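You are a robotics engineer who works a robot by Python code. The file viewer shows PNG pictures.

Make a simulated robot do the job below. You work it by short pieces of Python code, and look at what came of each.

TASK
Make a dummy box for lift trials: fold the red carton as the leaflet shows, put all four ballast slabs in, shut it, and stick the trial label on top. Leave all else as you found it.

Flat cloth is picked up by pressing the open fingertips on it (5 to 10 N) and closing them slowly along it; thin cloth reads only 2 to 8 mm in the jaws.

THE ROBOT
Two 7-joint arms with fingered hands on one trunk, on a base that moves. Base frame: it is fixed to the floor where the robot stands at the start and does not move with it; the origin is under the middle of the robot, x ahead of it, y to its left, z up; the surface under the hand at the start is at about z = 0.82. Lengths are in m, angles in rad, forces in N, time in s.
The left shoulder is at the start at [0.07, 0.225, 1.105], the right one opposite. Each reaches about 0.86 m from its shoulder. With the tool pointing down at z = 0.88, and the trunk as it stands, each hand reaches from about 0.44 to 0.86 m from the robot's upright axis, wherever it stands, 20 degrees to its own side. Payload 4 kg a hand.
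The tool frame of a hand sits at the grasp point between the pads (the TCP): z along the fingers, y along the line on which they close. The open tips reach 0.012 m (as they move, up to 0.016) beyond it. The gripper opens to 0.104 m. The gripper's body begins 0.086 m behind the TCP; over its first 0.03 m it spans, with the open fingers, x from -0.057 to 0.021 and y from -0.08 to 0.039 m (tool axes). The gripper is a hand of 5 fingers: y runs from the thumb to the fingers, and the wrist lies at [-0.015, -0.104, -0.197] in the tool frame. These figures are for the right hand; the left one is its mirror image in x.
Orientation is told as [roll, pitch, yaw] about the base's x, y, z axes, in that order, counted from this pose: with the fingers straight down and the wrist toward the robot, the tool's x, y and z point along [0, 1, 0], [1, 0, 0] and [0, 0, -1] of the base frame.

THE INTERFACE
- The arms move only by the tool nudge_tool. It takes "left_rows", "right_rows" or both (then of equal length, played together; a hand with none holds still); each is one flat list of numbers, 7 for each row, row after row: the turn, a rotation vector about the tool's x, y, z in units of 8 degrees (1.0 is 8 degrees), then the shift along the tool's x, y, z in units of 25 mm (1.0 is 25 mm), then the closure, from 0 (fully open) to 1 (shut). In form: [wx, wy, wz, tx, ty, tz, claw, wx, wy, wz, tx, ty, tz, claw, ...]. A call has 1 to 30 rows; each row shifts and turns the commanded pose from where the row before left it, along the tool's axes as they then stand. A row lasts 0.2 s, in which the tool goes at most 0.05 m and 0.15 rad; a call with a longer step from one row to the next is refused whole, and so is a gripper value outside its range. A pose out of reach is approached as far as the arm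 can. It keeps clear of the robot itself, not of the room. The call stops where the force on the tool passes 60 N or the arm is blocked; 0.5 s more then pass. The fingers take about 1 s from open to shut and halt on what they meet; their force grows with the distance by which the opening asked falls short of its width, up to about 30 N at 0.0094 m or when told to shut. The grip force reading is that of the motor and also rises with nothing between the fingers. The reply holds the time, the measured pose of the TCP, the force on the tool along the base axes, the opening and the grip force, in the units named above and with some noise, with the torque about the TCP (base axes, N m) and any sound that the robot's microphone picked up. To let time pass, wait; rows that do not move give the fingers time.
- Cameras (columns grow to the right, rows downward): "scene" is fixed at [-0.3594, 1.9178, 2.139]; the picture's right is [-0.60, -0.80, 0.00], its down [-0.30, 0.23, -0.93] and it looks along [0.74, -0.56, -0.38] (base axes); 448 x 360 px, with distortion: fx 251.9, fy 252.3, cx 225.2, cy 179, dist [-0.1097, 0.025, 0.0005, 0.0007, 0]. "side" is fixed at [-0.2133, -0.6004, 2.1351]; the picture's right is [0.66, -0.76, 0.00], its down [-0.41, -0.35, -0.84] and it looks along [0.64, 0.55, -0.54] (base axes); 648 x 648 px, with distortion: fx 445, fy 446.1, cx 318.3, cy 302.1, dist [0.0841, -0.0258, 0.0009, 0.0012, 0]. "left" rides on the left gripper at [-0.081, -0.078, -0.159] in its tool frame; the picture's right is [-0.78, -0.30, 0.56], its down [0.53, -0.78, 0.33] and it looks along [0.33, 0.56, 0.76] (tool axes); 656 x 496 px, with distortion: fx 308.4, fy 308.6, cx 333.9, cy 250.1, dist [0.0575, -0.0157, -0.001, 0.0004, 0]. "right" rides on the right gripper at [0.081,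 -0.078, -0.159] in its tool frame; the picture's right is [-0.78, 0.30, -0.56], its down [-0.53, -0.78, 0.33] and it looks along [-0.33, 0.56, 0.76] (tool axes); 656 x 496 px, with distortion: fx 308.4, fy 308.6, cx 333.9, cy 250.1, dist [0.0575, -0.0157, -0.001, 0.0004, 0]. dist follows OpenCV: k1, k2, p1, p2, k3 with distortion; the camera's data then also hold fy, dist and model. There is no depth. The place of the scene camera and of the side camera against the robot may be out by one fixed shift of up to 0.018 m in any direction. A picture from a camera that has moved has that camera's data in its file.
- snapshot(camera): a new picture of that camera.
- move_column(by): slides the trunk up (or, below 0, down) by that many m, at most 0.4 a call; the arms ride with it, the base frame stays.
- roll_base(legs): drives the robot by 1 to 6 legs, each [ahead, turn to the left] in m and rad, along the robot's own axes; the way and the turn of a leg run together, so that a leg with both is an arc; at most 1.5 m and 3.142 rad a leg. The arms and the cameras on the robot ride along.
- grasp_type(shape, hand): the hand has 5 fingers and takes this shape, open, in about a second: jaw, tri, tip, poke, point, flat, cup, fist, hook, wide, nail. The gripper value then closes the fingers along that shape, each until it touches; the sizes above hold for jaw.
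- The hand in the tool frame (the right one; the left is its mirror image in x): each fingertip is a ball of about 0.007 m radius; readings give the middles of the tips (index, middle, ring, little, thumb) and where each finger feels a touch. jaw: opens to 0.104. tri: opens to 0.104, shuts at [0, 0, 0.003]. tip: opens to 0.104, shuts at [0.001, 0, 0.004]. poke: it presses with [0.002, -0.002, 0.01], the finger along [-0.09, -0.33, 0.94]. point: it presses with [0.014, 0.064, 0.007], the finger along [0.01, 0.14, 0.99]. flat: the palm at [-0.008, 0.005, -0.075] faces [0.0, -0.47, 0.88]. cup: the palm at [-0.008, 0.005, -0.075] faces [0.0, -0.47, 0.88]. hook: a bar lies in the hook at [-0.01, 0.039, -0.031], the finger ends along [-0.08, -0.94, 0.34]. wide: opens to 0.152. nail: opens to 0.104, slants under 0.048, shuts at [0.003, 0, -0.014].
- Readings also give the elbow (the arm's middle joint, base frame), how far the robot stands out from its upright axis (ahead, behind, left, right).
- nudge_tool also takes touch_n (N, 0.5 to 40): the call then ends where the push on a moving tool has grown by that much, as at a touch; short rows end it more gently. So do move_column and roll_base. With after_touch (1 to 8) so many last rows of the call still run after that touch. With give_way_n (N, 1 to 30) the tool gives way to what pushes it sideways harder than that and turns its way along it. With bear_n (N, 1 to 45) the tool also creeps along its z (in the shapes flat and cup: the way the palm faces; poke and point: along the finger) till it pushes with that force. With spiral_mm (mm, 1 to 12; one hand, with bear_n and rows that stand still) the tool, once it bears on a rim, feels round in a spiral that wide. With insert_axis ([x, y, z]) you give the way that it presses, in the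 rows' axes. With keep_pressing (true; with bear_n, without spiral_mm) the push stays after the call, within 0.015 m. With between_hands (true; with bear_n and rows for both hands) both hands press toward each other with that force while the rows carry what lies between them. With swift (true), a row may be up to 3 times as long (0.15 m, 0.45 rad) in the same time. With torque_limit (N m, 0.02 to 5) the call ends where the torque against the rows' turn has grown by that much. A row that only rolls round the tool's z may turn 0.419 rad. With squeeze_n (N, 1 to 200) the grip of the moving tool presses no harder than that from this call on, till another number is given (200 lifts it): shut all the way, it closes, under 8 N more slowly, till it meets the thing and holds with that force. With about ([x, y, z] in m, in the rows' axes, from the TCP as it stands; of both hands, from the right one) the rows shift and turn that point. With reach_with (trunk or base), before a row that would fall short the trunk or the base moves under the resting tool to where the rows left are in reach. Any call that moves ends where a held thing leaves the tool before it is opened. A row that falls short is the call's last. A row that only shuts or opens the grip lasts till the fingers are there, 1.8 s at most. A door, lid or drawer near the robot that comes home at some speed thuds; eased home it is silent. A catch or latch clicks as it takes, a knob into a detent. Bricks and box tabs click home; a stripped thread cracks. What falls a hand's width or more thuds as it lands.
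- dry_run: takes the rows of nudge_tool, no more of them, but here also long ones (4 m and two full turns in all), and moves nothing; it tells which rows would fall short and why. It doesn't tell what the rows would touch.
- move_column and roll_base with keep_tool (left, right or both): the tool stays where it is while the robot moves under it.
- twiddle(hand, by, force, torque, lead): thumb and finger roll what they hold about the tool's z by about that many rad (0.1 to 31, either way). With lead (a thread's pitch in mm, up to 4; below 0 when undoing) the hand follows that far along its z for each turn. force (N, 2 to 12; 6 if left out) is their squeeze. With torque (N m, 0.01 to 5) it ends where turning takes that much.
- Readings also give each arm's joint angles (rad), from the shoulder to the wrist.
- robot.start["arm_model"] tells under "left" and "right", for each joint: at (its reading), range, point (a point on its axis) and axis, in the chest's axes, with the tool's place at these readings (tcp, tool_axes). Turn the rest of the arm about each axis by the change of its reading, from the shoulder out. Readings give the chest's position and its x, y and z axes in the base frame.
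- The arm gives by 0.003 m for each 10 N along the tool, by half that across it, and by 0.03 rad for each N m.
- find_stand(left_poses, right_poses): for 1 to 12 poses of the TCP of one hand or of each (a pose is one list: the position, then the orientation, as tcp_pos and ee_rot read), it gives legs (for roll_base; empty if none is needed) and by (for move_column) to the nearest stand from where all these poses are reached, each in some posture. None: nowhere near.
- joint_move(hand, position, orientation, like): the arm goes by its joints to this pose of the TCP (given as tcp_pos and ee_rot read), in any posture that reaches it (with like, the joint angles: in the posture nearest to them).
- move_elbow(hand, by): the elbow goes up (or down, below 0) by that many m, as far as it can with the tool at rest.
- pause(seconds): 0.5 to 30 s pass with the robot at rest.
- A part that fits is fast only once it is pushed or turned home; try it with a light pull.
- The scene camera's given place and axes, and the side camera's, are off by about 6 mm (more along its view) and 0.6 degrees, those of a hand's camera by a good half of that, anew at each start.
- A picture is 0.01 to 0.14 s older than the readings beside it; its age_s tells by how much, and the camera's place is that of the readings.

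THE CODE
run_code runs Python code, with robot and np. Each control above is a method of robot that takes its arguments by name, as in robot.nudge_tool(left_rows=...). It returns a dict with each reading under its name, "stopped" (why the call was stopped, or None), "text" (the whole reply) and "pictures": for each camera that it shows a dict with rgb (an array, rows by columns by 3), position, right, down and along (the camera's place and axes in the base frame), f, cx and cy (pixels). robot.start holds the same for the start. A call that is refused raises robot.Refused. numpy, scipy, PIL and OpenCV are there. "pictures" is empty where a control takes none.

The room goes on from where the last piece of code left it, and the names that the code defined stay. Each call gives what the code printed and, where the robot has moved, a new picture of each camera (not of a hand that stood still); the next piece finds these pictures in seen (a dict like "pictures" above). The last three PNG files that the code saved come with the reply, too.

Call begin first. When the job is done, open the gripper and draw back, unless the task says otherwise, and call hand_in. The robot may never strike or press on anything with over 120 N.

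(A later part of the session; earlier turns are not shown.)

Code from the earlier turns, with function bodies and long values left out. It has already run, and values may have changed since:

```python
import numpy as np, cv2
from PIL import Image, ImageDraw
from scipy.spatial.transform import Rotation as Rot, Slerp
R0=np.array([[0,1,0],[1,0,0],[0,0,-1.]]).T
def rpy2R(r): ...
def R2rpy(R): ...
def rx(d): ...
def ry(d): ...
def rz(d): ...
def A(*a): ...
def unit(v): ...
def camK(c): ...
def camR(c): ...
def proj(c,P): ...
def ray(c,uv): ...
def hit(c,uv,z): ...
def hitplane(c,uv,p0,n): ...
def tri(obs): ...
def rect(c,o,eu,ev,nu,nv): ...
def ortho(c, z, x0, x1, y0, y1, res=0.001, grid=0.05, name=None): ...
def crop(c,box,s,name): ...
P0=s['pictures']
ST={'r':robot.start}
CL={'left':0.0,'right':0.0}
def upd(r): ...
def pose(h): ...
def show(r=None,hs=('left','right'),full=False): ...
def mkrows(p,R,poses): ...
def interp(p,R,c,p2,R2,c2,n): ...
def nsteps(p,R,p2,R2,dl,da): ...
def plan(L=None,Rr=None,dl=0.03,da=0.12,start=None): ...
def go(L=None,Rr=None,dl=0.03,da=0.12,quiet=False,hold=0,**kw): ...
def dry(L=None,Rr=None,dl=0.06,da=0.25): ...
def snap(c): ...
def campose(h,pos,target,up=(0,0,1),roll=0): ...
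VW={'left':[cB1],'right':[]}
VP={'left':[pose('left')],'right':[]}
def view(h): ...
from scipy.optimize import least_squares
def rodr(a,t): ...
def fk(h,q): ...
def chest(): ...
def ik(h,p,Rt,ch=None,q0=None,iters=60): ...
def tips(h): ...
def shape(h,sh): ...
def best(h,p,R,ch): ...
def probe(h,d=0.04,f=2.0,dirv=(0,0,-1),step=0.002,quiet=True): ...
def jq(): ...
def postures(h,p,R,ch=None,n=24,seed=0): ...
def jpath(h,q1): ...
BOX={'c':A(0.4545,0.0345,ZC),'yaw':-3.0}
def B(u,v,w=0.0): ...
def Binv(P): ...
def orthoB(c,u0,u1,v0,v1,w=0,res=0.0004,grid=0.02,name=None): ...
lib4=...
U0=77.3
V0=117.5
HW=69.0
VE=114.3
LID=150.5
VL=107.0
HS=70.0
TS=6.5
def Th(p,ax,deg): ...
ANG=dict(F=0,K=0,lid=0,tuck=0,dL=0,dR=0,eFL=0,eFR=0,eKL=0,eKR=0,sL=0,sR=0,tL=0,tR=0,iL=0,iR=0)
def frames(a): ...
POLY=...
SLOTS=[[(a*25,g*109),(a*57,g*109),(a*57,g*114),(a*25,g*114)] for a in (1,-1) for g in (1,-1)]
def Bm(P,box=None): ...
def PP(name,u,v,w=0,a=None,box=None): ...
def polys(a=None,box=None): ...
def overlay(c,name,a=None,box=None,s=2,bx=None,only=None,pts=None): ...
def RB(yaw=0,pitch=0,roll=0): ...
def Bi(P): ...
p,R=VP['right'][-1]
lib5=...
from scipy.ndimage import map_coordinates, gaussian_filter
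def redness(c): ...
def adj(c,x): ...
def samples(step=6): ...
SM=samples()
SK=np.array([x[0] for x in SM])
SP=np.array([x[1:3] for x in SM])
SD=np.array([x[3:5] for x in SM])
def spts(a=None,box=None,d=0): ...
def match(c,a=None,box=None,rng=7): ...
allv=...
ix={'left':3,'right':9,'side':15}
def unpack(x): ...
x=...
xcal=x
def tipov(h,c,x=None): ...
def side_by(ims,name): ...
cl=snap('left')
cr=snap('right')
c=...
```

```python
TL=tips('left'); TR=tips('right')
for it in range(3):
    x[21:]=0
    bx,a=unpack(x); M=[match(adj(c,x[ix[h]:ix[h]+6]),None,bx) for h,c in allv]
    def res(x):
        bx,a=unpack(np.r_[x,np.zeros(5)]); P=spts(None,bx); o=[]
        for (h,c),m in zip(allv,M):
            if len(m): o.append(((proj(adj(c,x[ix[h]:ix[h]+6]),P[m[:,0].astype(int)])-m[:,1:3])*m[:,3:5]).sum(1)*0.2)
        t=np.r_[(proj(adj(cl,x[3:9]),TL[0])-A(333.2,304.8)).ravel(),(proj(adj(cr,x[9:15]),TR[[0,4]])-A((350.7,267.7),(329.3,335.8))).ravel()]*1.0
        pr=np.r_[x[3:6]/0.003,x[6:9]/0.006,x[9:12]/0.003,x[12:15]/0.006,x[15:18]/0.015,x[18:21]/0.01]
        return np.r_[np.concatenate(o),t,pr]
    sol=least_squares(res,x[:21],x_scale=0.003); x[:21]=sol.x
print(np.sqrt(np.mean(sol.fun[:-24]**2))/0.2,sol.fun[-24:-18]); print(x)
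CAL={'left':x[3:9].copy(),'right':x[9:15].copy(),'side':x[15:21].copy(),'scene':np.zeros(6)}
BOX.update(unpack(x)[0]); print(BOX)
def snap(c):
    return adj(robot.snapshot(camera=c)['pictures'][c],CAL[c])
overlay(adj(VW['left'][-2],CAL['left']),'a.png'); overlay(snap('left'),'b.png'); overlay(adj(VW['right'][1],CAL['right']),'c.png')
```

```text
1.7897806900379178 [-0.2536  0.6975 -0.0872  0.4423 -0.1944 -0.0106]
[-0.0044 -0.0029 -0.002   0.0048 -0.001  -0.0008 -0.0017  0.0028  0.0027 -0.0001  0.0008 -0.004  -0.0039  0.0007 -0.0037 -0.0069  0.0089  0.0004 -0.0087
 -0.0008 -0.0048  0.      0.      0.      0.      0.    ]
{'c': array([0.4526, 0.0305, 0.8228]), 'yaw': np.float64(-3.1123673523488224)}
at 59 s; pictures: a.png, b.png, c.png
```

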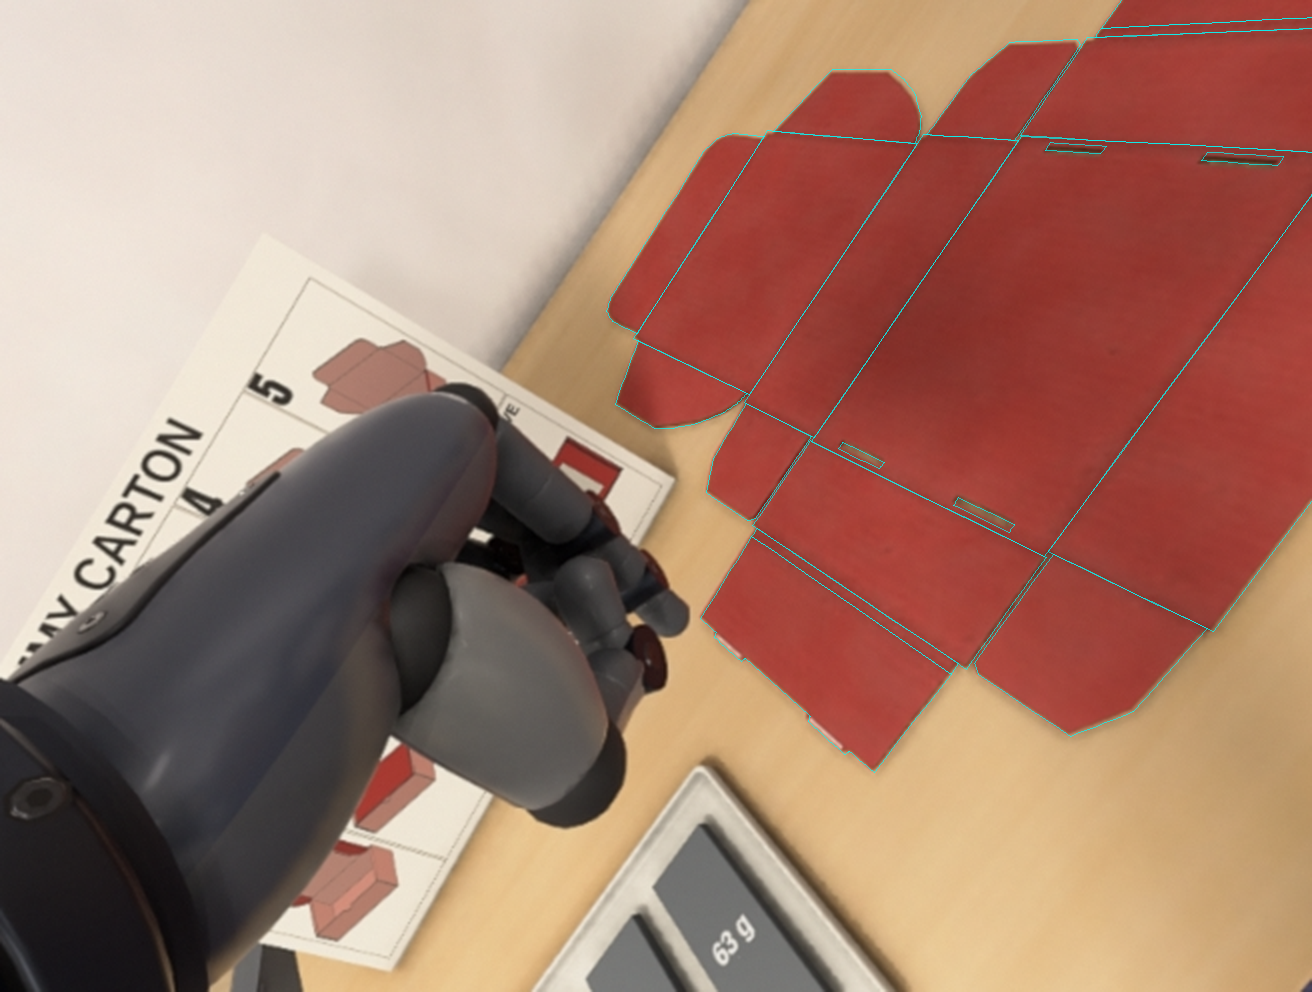

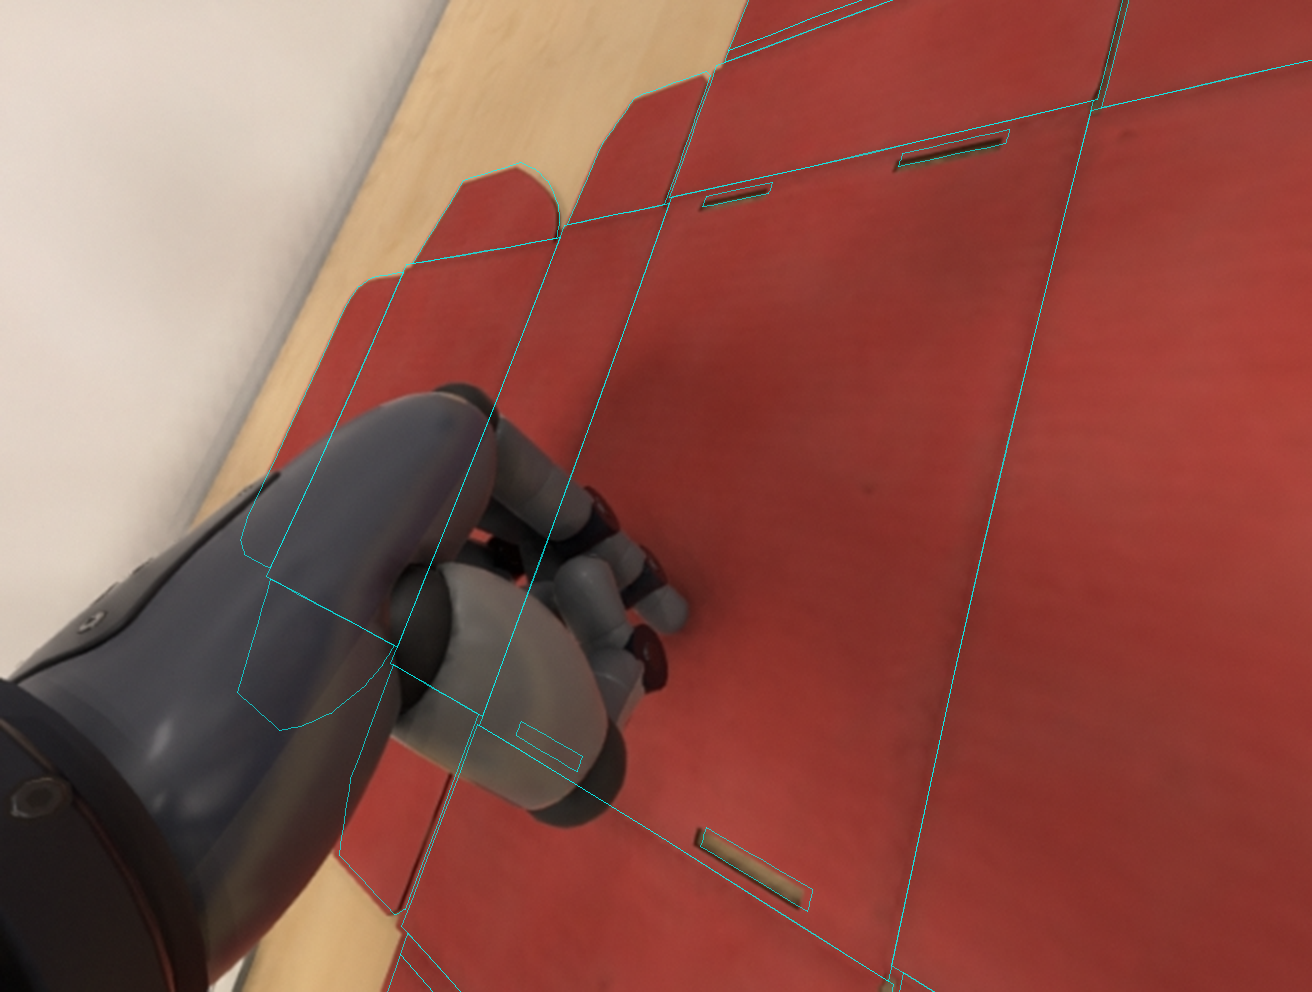

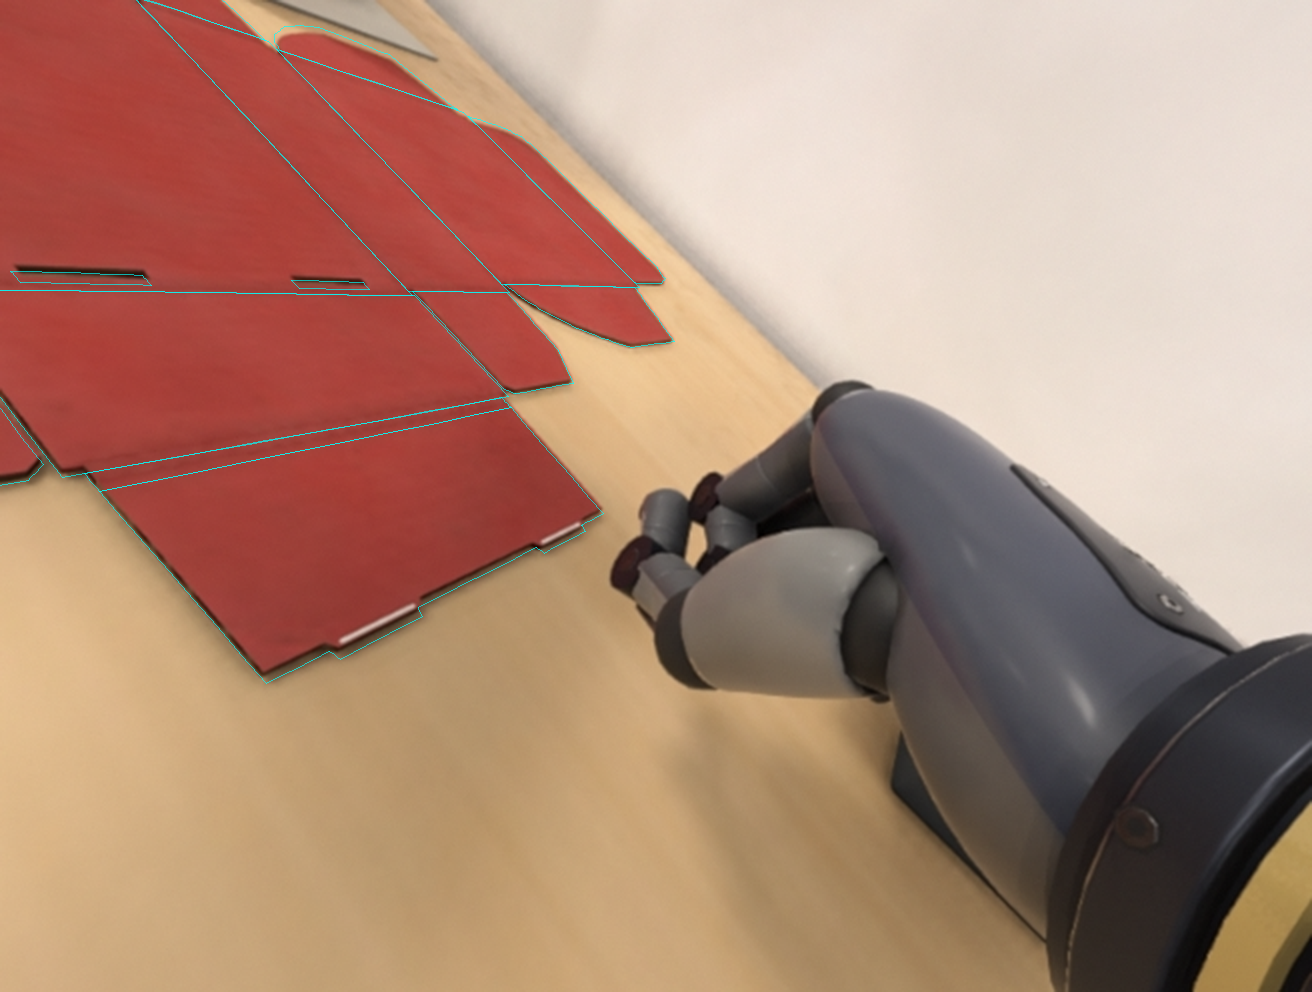

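```python
def stay(h,n,c=None):
    c=CL[h] if c is None else c
    CL[h]=c; return [0,0,0,0,0,0,c]*n
def press(h,f,n=5,keep=True):
    r=upd(robot.nudge_tool(**{h+'_rows':stay(h,n)},bear_n=f,keep_pressing=keep)); show(r,(h,)); return r
r=go(L=(pose('left')[0]+A(0,0,0.05),None),quiet=True)
shape('left','jaw')
r=go(L=[(Bm((25,52,40)),RB(-90),0.3),(Bm((25,52,20)),RB(-90),0.3)],quiet=True)
r=probe('left',0.02,2.0); 
press('left',12); print(Bi(tips('left'))); jq()
RR=RB(0,-4)
r=go(Rr=[(Bm((-135,-120,110)),RR,0.57),(Bm((-132,-60,25)),RR,0.57)]); print(Bi(tips('right')),ST['r']['right_fingertips']); jq()
```

```text
left jaw [[-0.0051, 0.0541, 0.0041], [0.0112, 0.0528, 0.0048], [0.0265, 0.0502, 0.002], [0.0417, 0.0482, -0.0152], [-0.0007, -0.0567, 0.0025]] 0.0954
t=66.4 stopped: None
  left p [0.4797 0.0805 0.834 ] rpy [  0.5  -0.3 -93. ] F [-0.8, 1.8, 12.9] T [-0.38, -0.09, -0.04] w 0.0722 g 0.0
   | left_mean force: [-0.95, 0.02, 10.01]
   | left_still pressing with: 12
   | left_touch: [-, [0.0079, 0.0432, 0.0116], -, -, [-0.0035, -0.0488, 0.0112]]
   | right_mean force: [-0.14, 0.03, -0.02]
   | left joints allow a turn about the tool's z of: [0.698, -2.094]
[[18.5  8.6  7.1]
 [34.5  8.1  7. ]
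 [50.6  7.1 11.9]
 [67.5  6.4 24.7]
 [23.6 96.8  8.4]]
left [0.707, 0.253, -0.688, 1.012, 1.225, -1.302, -1.333] elbow [0.2119, 0.2954, 1.0693]
right [0.316, 0.799, -0.182, 2.075, 0.852, -1.435, 0.178] elbow [0.0816, -0.4566, 1.0885]
chest [-0.0825, -0.0009, 1.3022] [-0.0799, -0.0016, 0.001]
t=69.5 stopped: None
  right p [ 0.3199 -0.0227  0.8476] rpy [-0.1 -4.1 -3.2] F [-0.2, -0.3, 0.0] T [0.0, 0.01, 0.0] w 0.0447 g 0.1
   | left_still pressing with: 12
   | left_touch: [-, [0.0077, 0.0442, 0.012], -, -, [-0.0038, -0.0495, 0.0106]]
   | right joints allow a turn about the tool's z of: [0.698, -4.712]
   err right [ 2.4 -0.5 -0.2] mm 0.1 deg
[[-100.   -59.9   39.4]
 [-136.6  -69.5   71.7]
 [-140.1  -85.2   79.7]
 [-141.4  -96.4   86.2]
 [-160.2  -59.8   37.4]] [[0.0005, 0.0306, -0.0125], [-0.0092, -0.0037, -0.0473], [-0.0249, -0.0065, -0.0555], [-0.0362, -0.0074, -0.062], [0.0005, -0.0296, -0.0147]]
left [0.705, 0.255, -0.688, 1.018, 1.225, -1.304, -1.332] elbow [0.2112, 0.2962, 1.067]
right [0.044, 0.197, -0.887, 1.957, -0.422, -1.414, 0.958] elbow [0.0174, -0.2762, 0.9763]
chest [-0.0823, 0.0011, 1.3037] [-0.0799, -0.0016, 0.001]
at 69 s; pictures: scene, right, left, side
```

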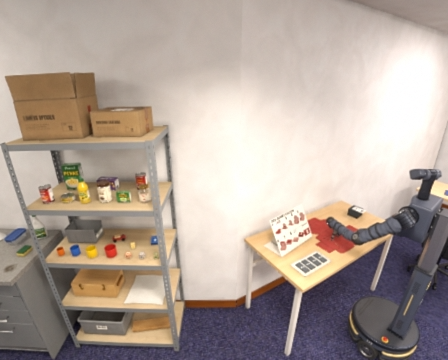

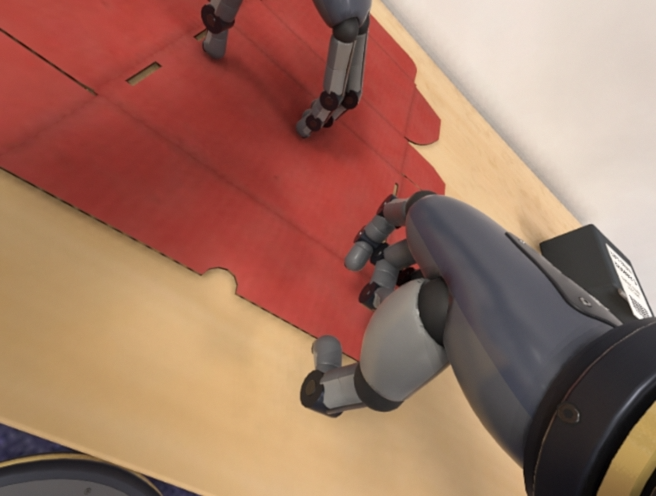

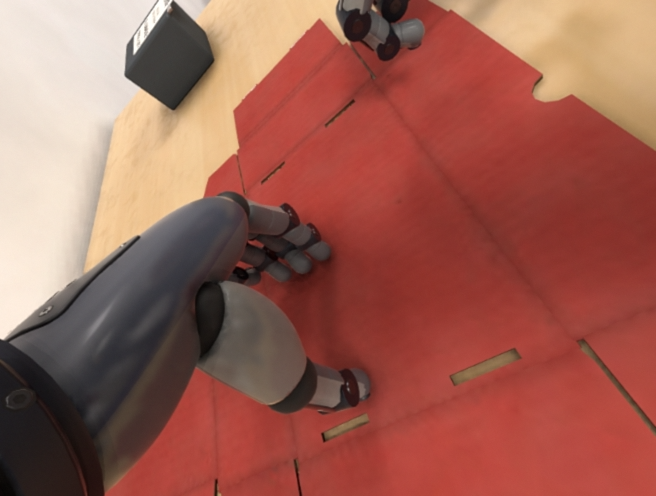

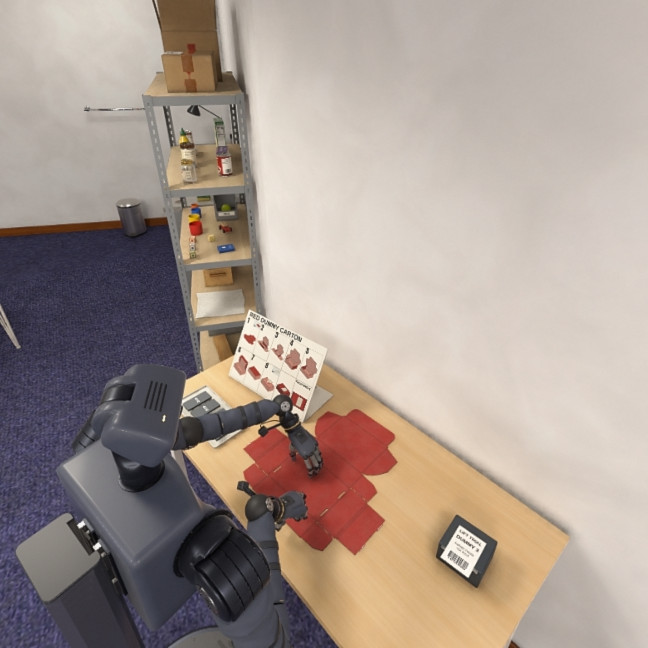

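```python
r=go(Rr=[(Bm((-133,-60,3)),RR)],quiet=True,dl=0.01)
r=probe('right',0.02,1.5,step=0.001); show(r,('right',)); print(Bi(tips('right'))[[0,4]])
r=upd(robot.pause(seconds=0.5)); show(r,('right',))
c=snap('right'); overlay(c,'a.png',s=6,bx=(240,220,420,420))
```

```text
t=74.1 stopped: stopped in row 12 (right hand): the force on the tool changed by as much as was asked; the commanded pose now lies on the row's line, as far along as the tool got
  right p [ 0.3164 -0.0215  0.8146] rpy [ 0.1 -4.1 -3.2] F [0.5, -0.1, 0.6] T [-0.03, -0.03, 0.01] w 0.0447 g 0.1
   | left_still pressing with: 12
   | left_touch: [-, [0.0082, 0.0443, 0.0122], -, -, [-0.005, -0.0497, 0.0104]]
   | right joints allow a turn about the tool's z of: [0.698, -4.712]
   | stopped in row 12 (right hand): the force on the tool changed by as much as was asked; the commanded pose now lies on the row's line, as far along as the tool got
[[-104.4  -58.6    8. ]
 [-163.7  -58.8    4.4]]
t=74.6 stopped: None
  right p [ 0.3164 -0.0215  0.8146] rpy [ 0.1 -4.1 -3.2] F [-0.2, 0.3, 0.3] T [0.0, 0.0, 0.02] w 0.0447 g 0.1
   | left_mean force: [-1.3, 1.9, 12.67]
   | left_still pressing with: 12
   | left_touch: [-, [0.0076, 0.0438, 0.0121], -, -, [-0.0048, -0.0503, 0.0119]]
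   | right_mean force: [0.16, -0.56, 0.3]
at 75 s; pictures: scene, right, left, side, a.png
```

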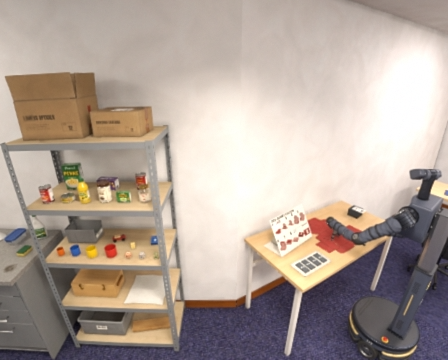

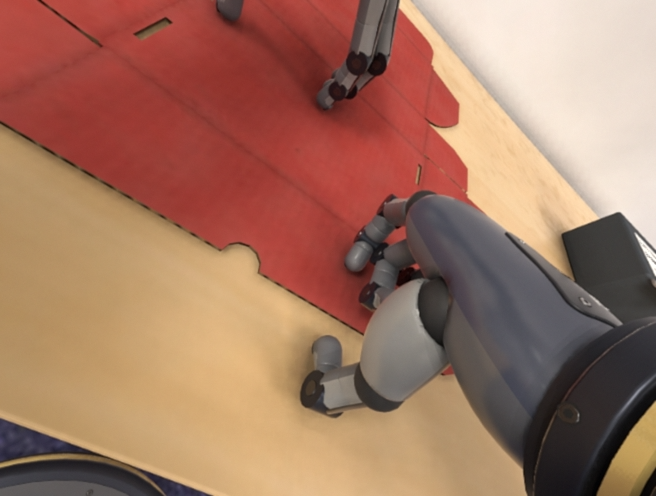

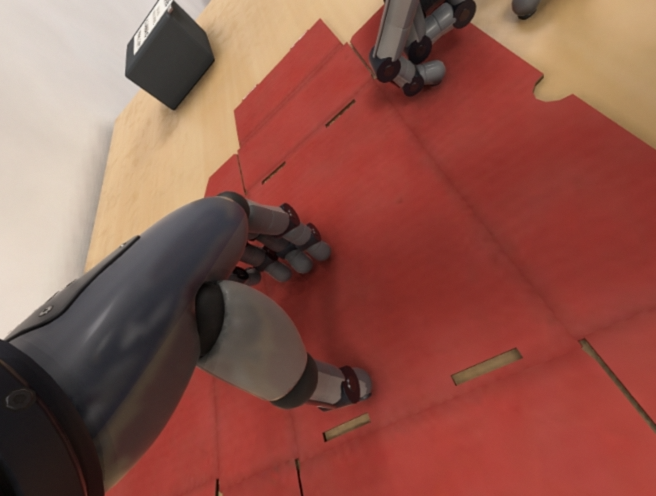

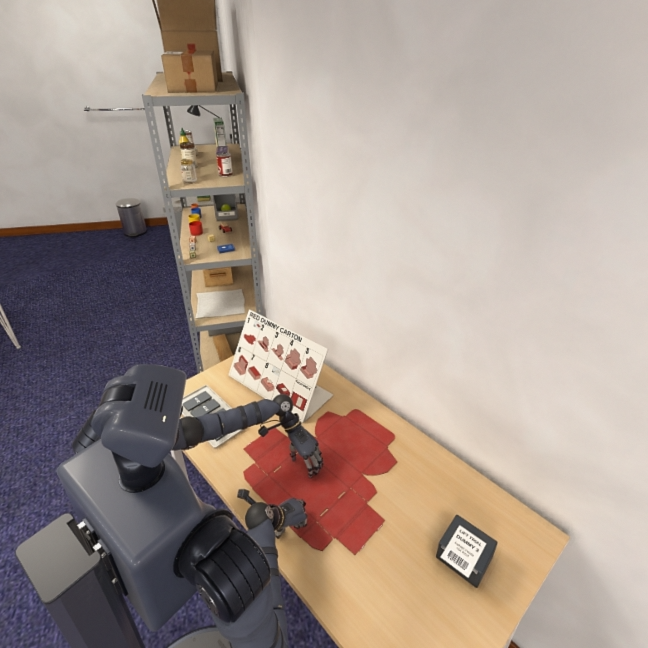

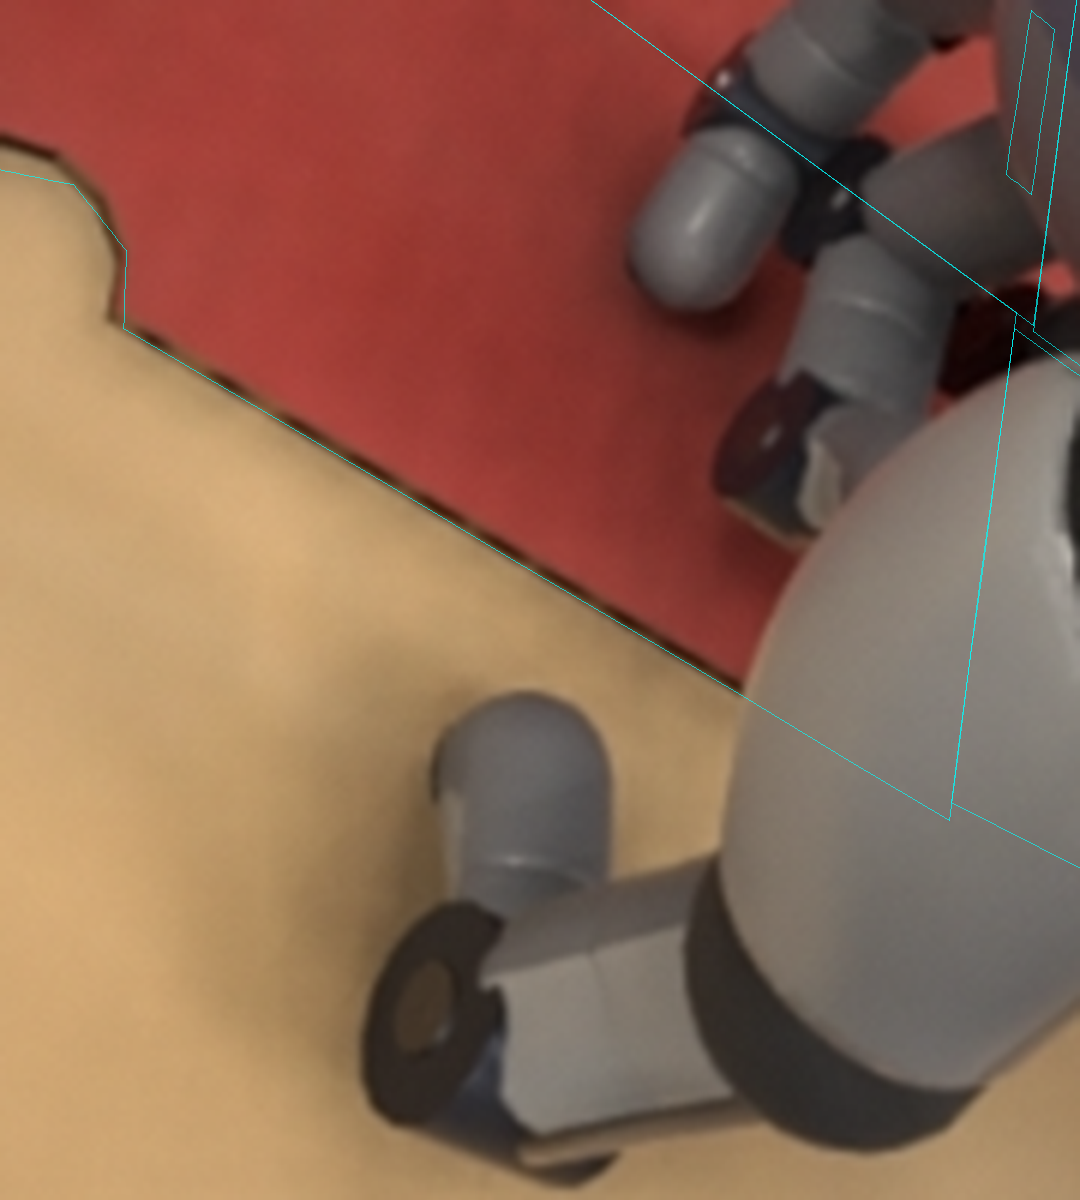

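```python
def step(h,d,n=1,R2=None,c=None,hold=0,**kw):
    # relative move (base axes) from the commanded pose
    p,R=pose(h); c=CL[h] if c is None else c
    ps=interp(p,R,CL[h],p+np.asarray(d,float),R if R2 is None else R2,c,n); ps+=[ps[-1]]*hold; CL[h]=c
    return upd(robot.nudge_tool(**{h+'_rows':mkrows(p,R,ps)},**kw))
def Bd(u,v,w): return rz(BOX['yaw'])@A(u,v,w)/1000
def brief(h,idx=(0,4)):
    r=ST['r']; print(h[0],'tcp',Bi(pose(h)[0]),'tips',*[Bi(tips(h)[i]) for i in idx],'F',r.get(h+'_mean force',r[h+'_force']),'touch',r.get(h+'_touch'),r['stopped'] or '',[l for l in r['text'].split('\n') if 'sound' in l or 'reach' in l or 'click' in l or 'heard' in l])
r=press('right',3,4,False); brief('right')
for i in range(4):
    r=step('right',Bd(3,0,0),2,hold=3,bear_n=3); brief('right')
c=snap('right'); overlay(c,'a.png',s=6,bx=(240,220,420,420))
```

```text
t=75.9 stopped: None
  right p [ 0.3168 -0.0213  0.8144] rpy [ 0.3 -4.  -3.2] F [-1.0, 0.7, 3.4] T [-0.04, 0.1, 0.01] w 0.0454 g 0.1
   | left_mean force: [-0.28, 0.22, 12.25]
   | left_still pressing with: 12
   | left_touch: [[-0.0102, 0.0453, 0.0122], [0.007, 0.0415, 0.0119], -, -, [-0.0039, -0.0452, 0.0113]]
   | right_mean force: [-1.09, -0.17, 2.75]
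   | right_touch: [-, -, -, -, [-0.0021, -0.0288, -0.0069]]
   | right joints allow a turn about the tool's z of: [0.698, -4.712]
r tcp [-132.8  -59.1   -8.4] tips [-103.1  -58.7    8. ] [-163.3  -58.6    4.2] F [-1.09, -0.17, 2.75] touch [None, None, None, None, [-0.0021, -0.0288, -0.0069]]  []
r tcp [-129.8  -60.9   -7. ] tips [-102.   -59.7    9.3] [-160.3  -60.5    5.6] F [-1.1, 0.24, 2.7] touch [[0.0048, 0.0255, -0.0055], None, None, None, [-0.0019, -0.0315, -0.0073]]  []
r tcp [-126.2  -60.4   -7.3] tips [-97.1 -59.7   8.8] [-157.6  -59.6    6.2] F [-0.96, 0.07, 3.18] touch [None, None, None, None, [-0.0013, -0.0284, -0.007]]  []
r tcp [-124.   -60.    -8.4] tips [-96.4 -58.5   7.2] [-155.1  -58.5    4.2] F [-0.59, 0.03, 2.16] touch [[0.0054, 0.026, -0.0065], None, None, None, [-0.0022, -0.0319, -0.0068]]  []
r tcp [-121.3  -59.9   -7.5] tips [-92.5 -58.5   8.7] [-152.4  -58.3    5.1] F [-1.09, -0.48, 3.18] touch [None, None, None, None, [-0.002, -0.0295, -0.0067]]  []
at 81 s; pictures: scene, right, left, side, a.png
```

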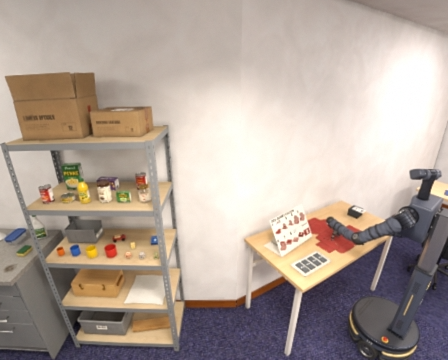

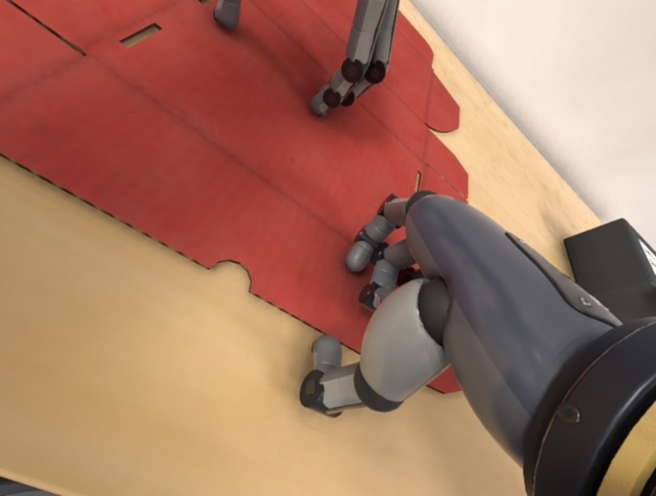

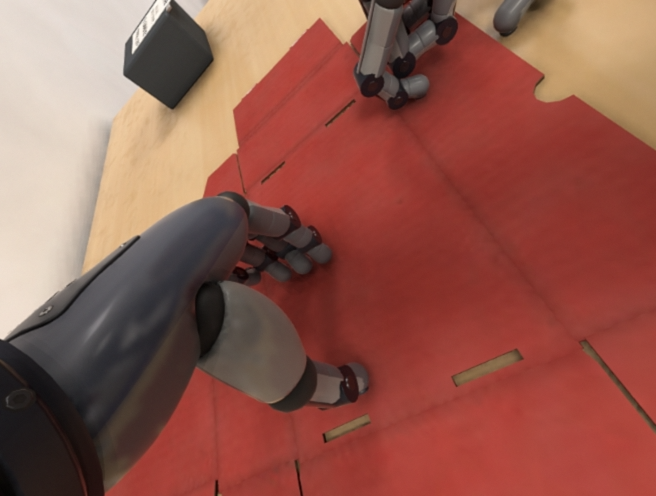

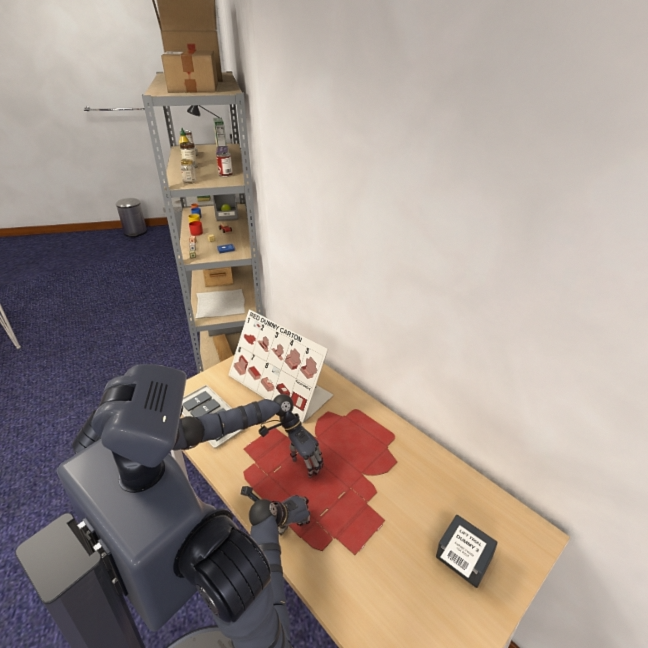

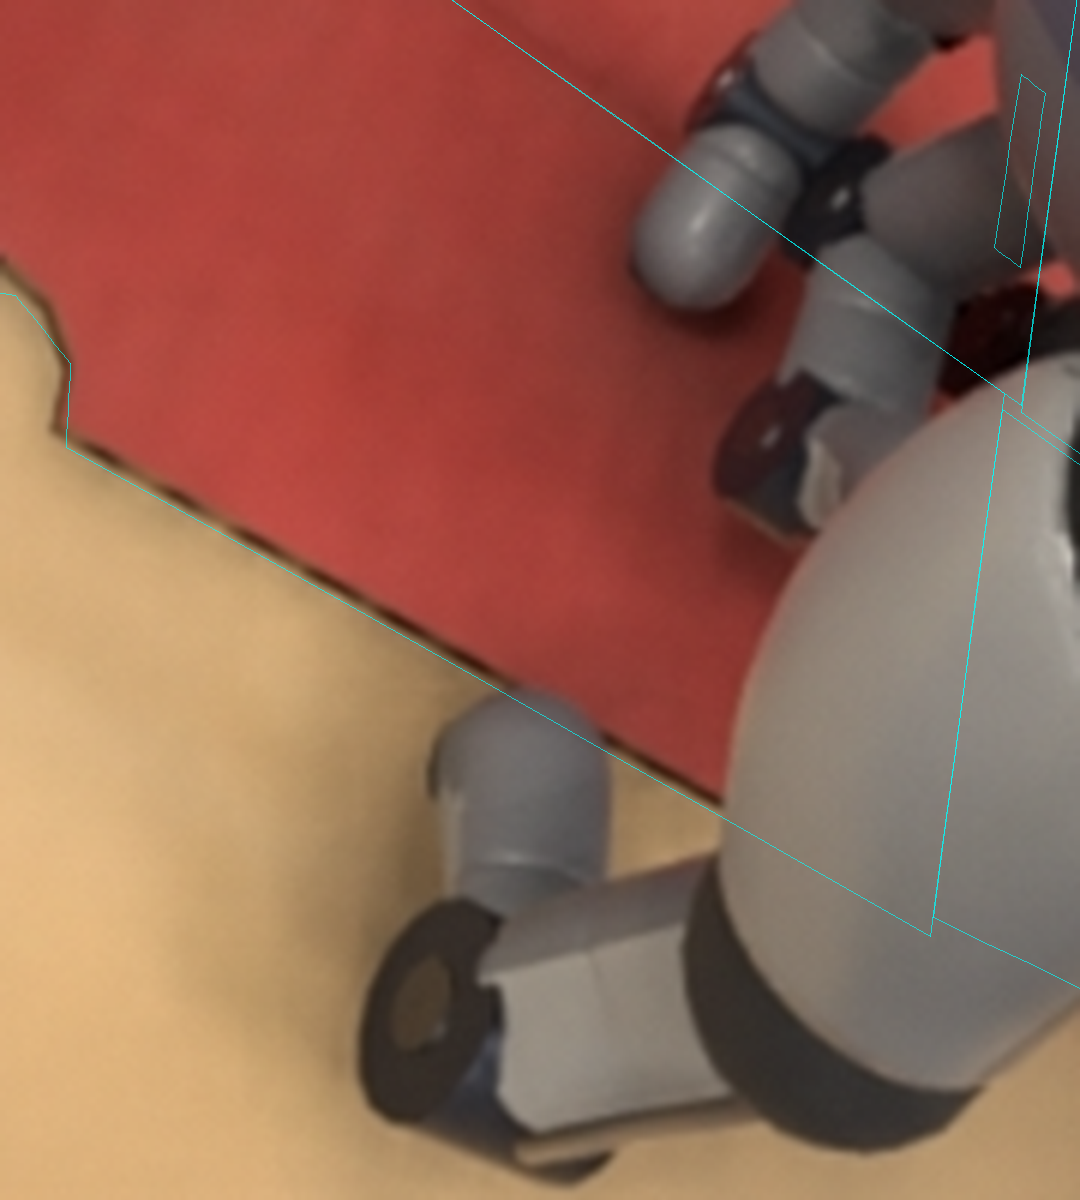

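```python
for i in range(4):
    r=step('right',Bd(1.5,0,0),1,hold=3,bear_n=3); brief('right'); print('   T',r['right_ft_torque'],r['right_fingertips'][4])
    if r['right_mean force'][0]<-4: break
c=snap('right'); im1=overlay(c,None,s=6,bx=(260,280,400,420)); c=snap('left'); im2=overlay(c,None,s=7,bx=(440,0,560,120)); side_by([im1,im2],'a.png')
```

```text
r tcp [-119.7  -60.    -7. ] tips [-90.9 -58.6   9.2] [-150.8  -58.5    5.6] F [-0.85, 0.02, 3.14] touch [None, None, None, None, [-0.0016, -0.0291, -0.0065]]  []
   T [-0.01, 0.09, -0.02] [0.0015, -0.0302, -0.0147]
r tcp [-119.4  -60.3   -8.3] tips [-90.6 -58.9   7.9] [-150.5  -58.7    4.3] F [-0.91, -0.02, 2.69] touch [None, None, None, None, [-0.0019, -0.0298, -0.0068]]  []
   T [0.01, 0.06, 0.02] [0.0015, -0.0302, -0.0147]
r tcp [-117.8  -60.5   -7.7] tips [-89.  -59.1   8.5] [-148.9  -58.9    4.9] F [-0.74, -0.29, 2.75] touch [None, None, None, None, [-0.0028, -0.0294, -0.0066]]  []
   T [-0.02, 0.08, -0.02] [0.0015, -0.0302, -0.0147]
r tcp [-116.2  -60.2   -7.7] tips [-87.4 -58.8   8.5] [-147.9  -60.1    4.8] F [-2.04, 0.21, 2.27] touch [None, None, None, None, [-0.001, -0.0261, -0.0065]]  []
   T [0.0, 0.07, 0.01] [0.0001, -0.0308, -0.0146]
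at 85 s; pictures: scene, right, side, a.png
```

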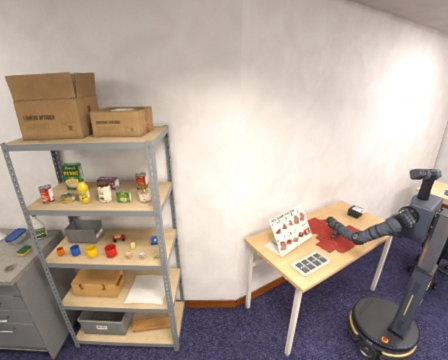

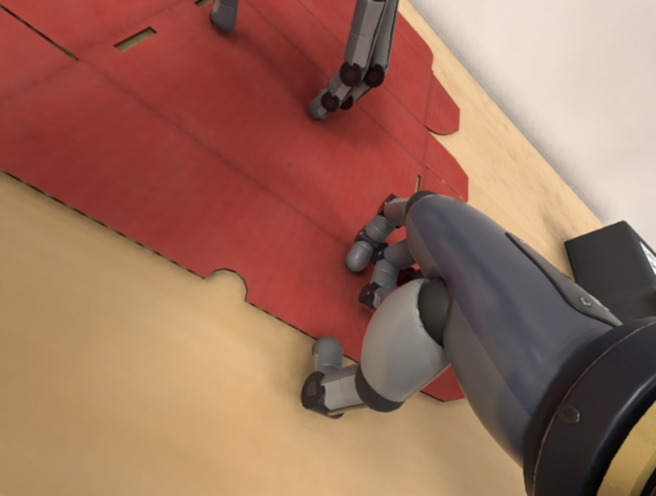

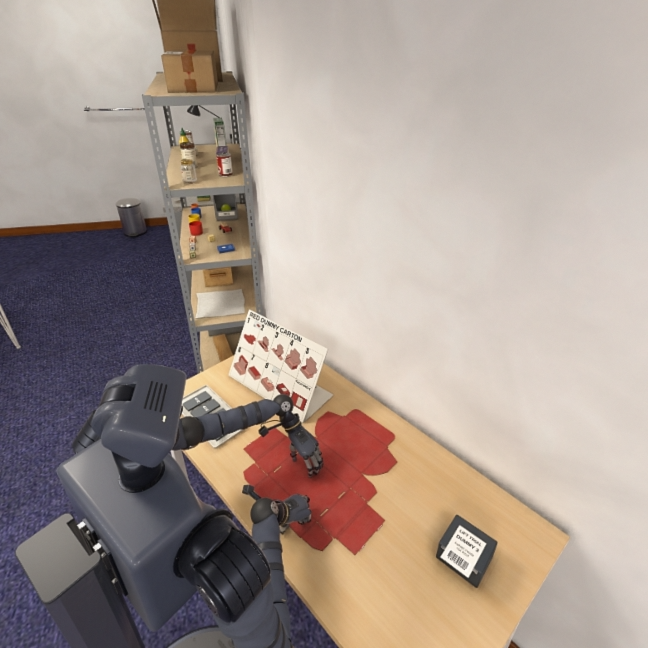

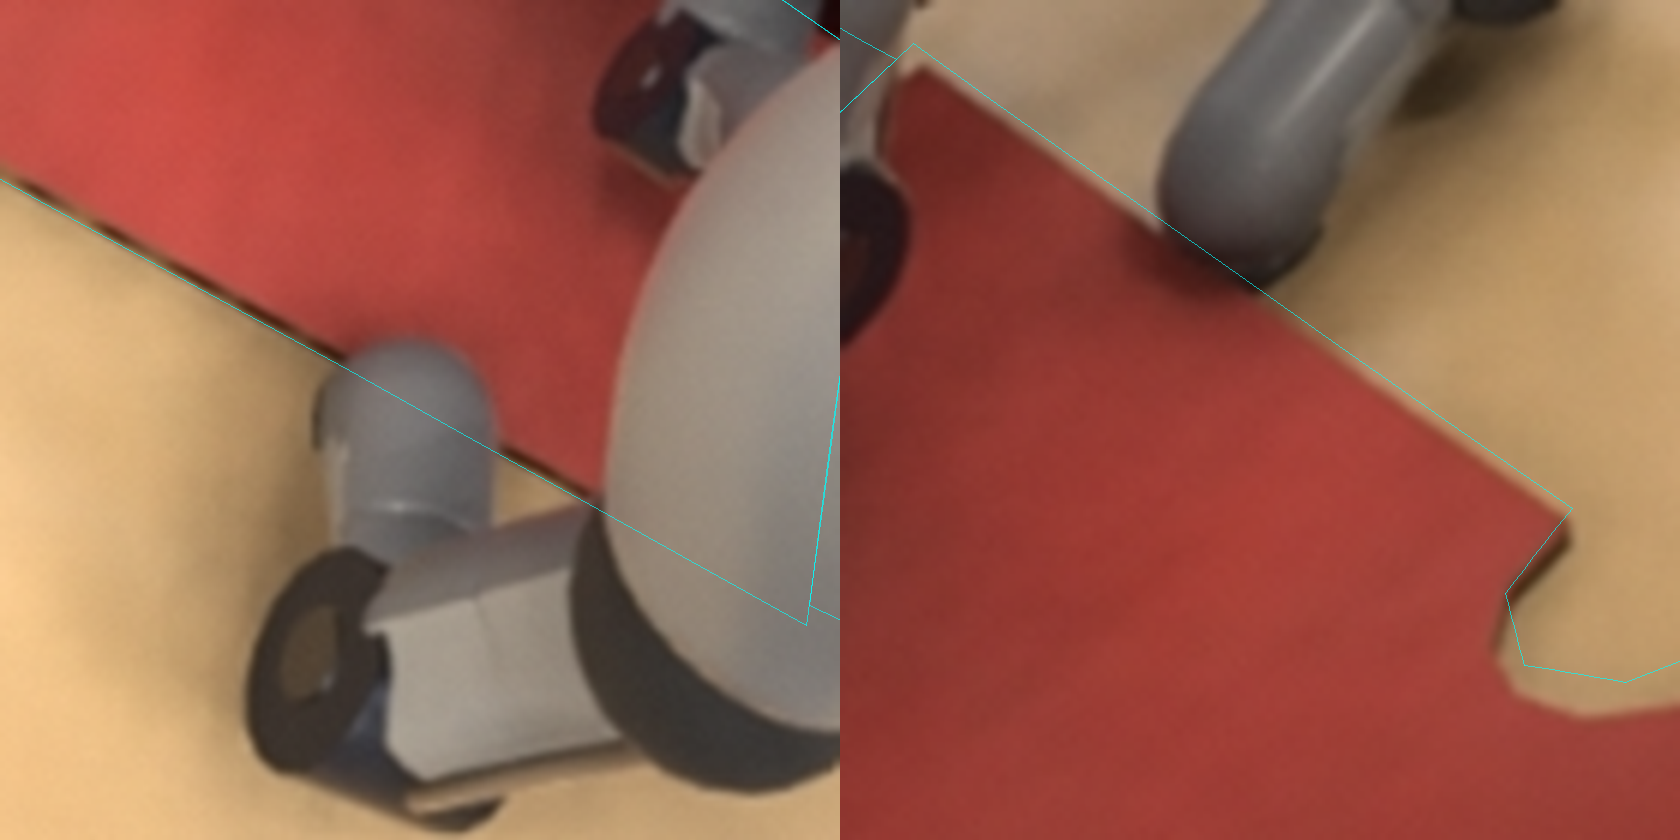

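```python
def look(bxr=(260,280,400,420),bxl=(440,0,560,120),a=None,name='a.png'):
    cr=snap('right'); cl=snap('left')
    side_by([overlay(cr,None,a,s=800/(bxr[2]-bxr[0]),bx=bxr),overlay(cl,None,a,s=800/(bxl[2]-bxl[0]),bx=bxl)],name); return cr,cl
r=step('right',Bd(1.5,0,0),1,hold=3,bear_n=3); brief('right')
r=step('right',Bd(1.0,0,0),1,hold=3,bear_n=3); brief('right')
look()
for i in range(3):
    r=step('right',Bd(0.3,0,2),2,hold=2); brief('right')
look(name='b.png')
```

```text
r tcp [-116.7  -60.7   -7.5] tips [-88.  -59.3   8.7] [-148.5  -60.7    5. ] F [-6.04, -0.92, 2.94] touch [None, None, None, None, [-0.001, -0.0261, -0.0069]]  []
r tcp [-116.6  -60.7   -7.7] tips [-88.2 -59.9   8.8] [-147.8  -60.     5.4] F [-5.33, -1.22, 2.14] touch [[0.0055, 0.0264, -0.006], None, None, None, [-0.0009, -0.0261, -0.0073]]  []
r tcp [-114.9  -61.    -6.2] tips [-86.5 -60.3  10.2] [-146.1  -60.2    6.9] F [-3.77, -0.07, -0.42] touch [None, None, None, None, [-0.0019, -0.0251, -0.007]]  []
r tcp [-114.6  -60.3   -5. ] tips [-86.1 -59.6  11.4] [-145.7  -59.5    8.1] F [-4.17, -1.2, -0.77] touch [None, None, None, None, [-0.0022, -0.0251, -0.0062]]  []
r tcp [-113.   -61.    -3.8] tips [-84.6 -60.3  12.6] [-142.9  -60.4    9.5] F [-5.09, -1.07, -0.78] touch [None, None, None, None, [-0.0019, -0.0239, -0.0073]]  []
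at 90 s; pictures: scene, right, side, a.png, b.png
```

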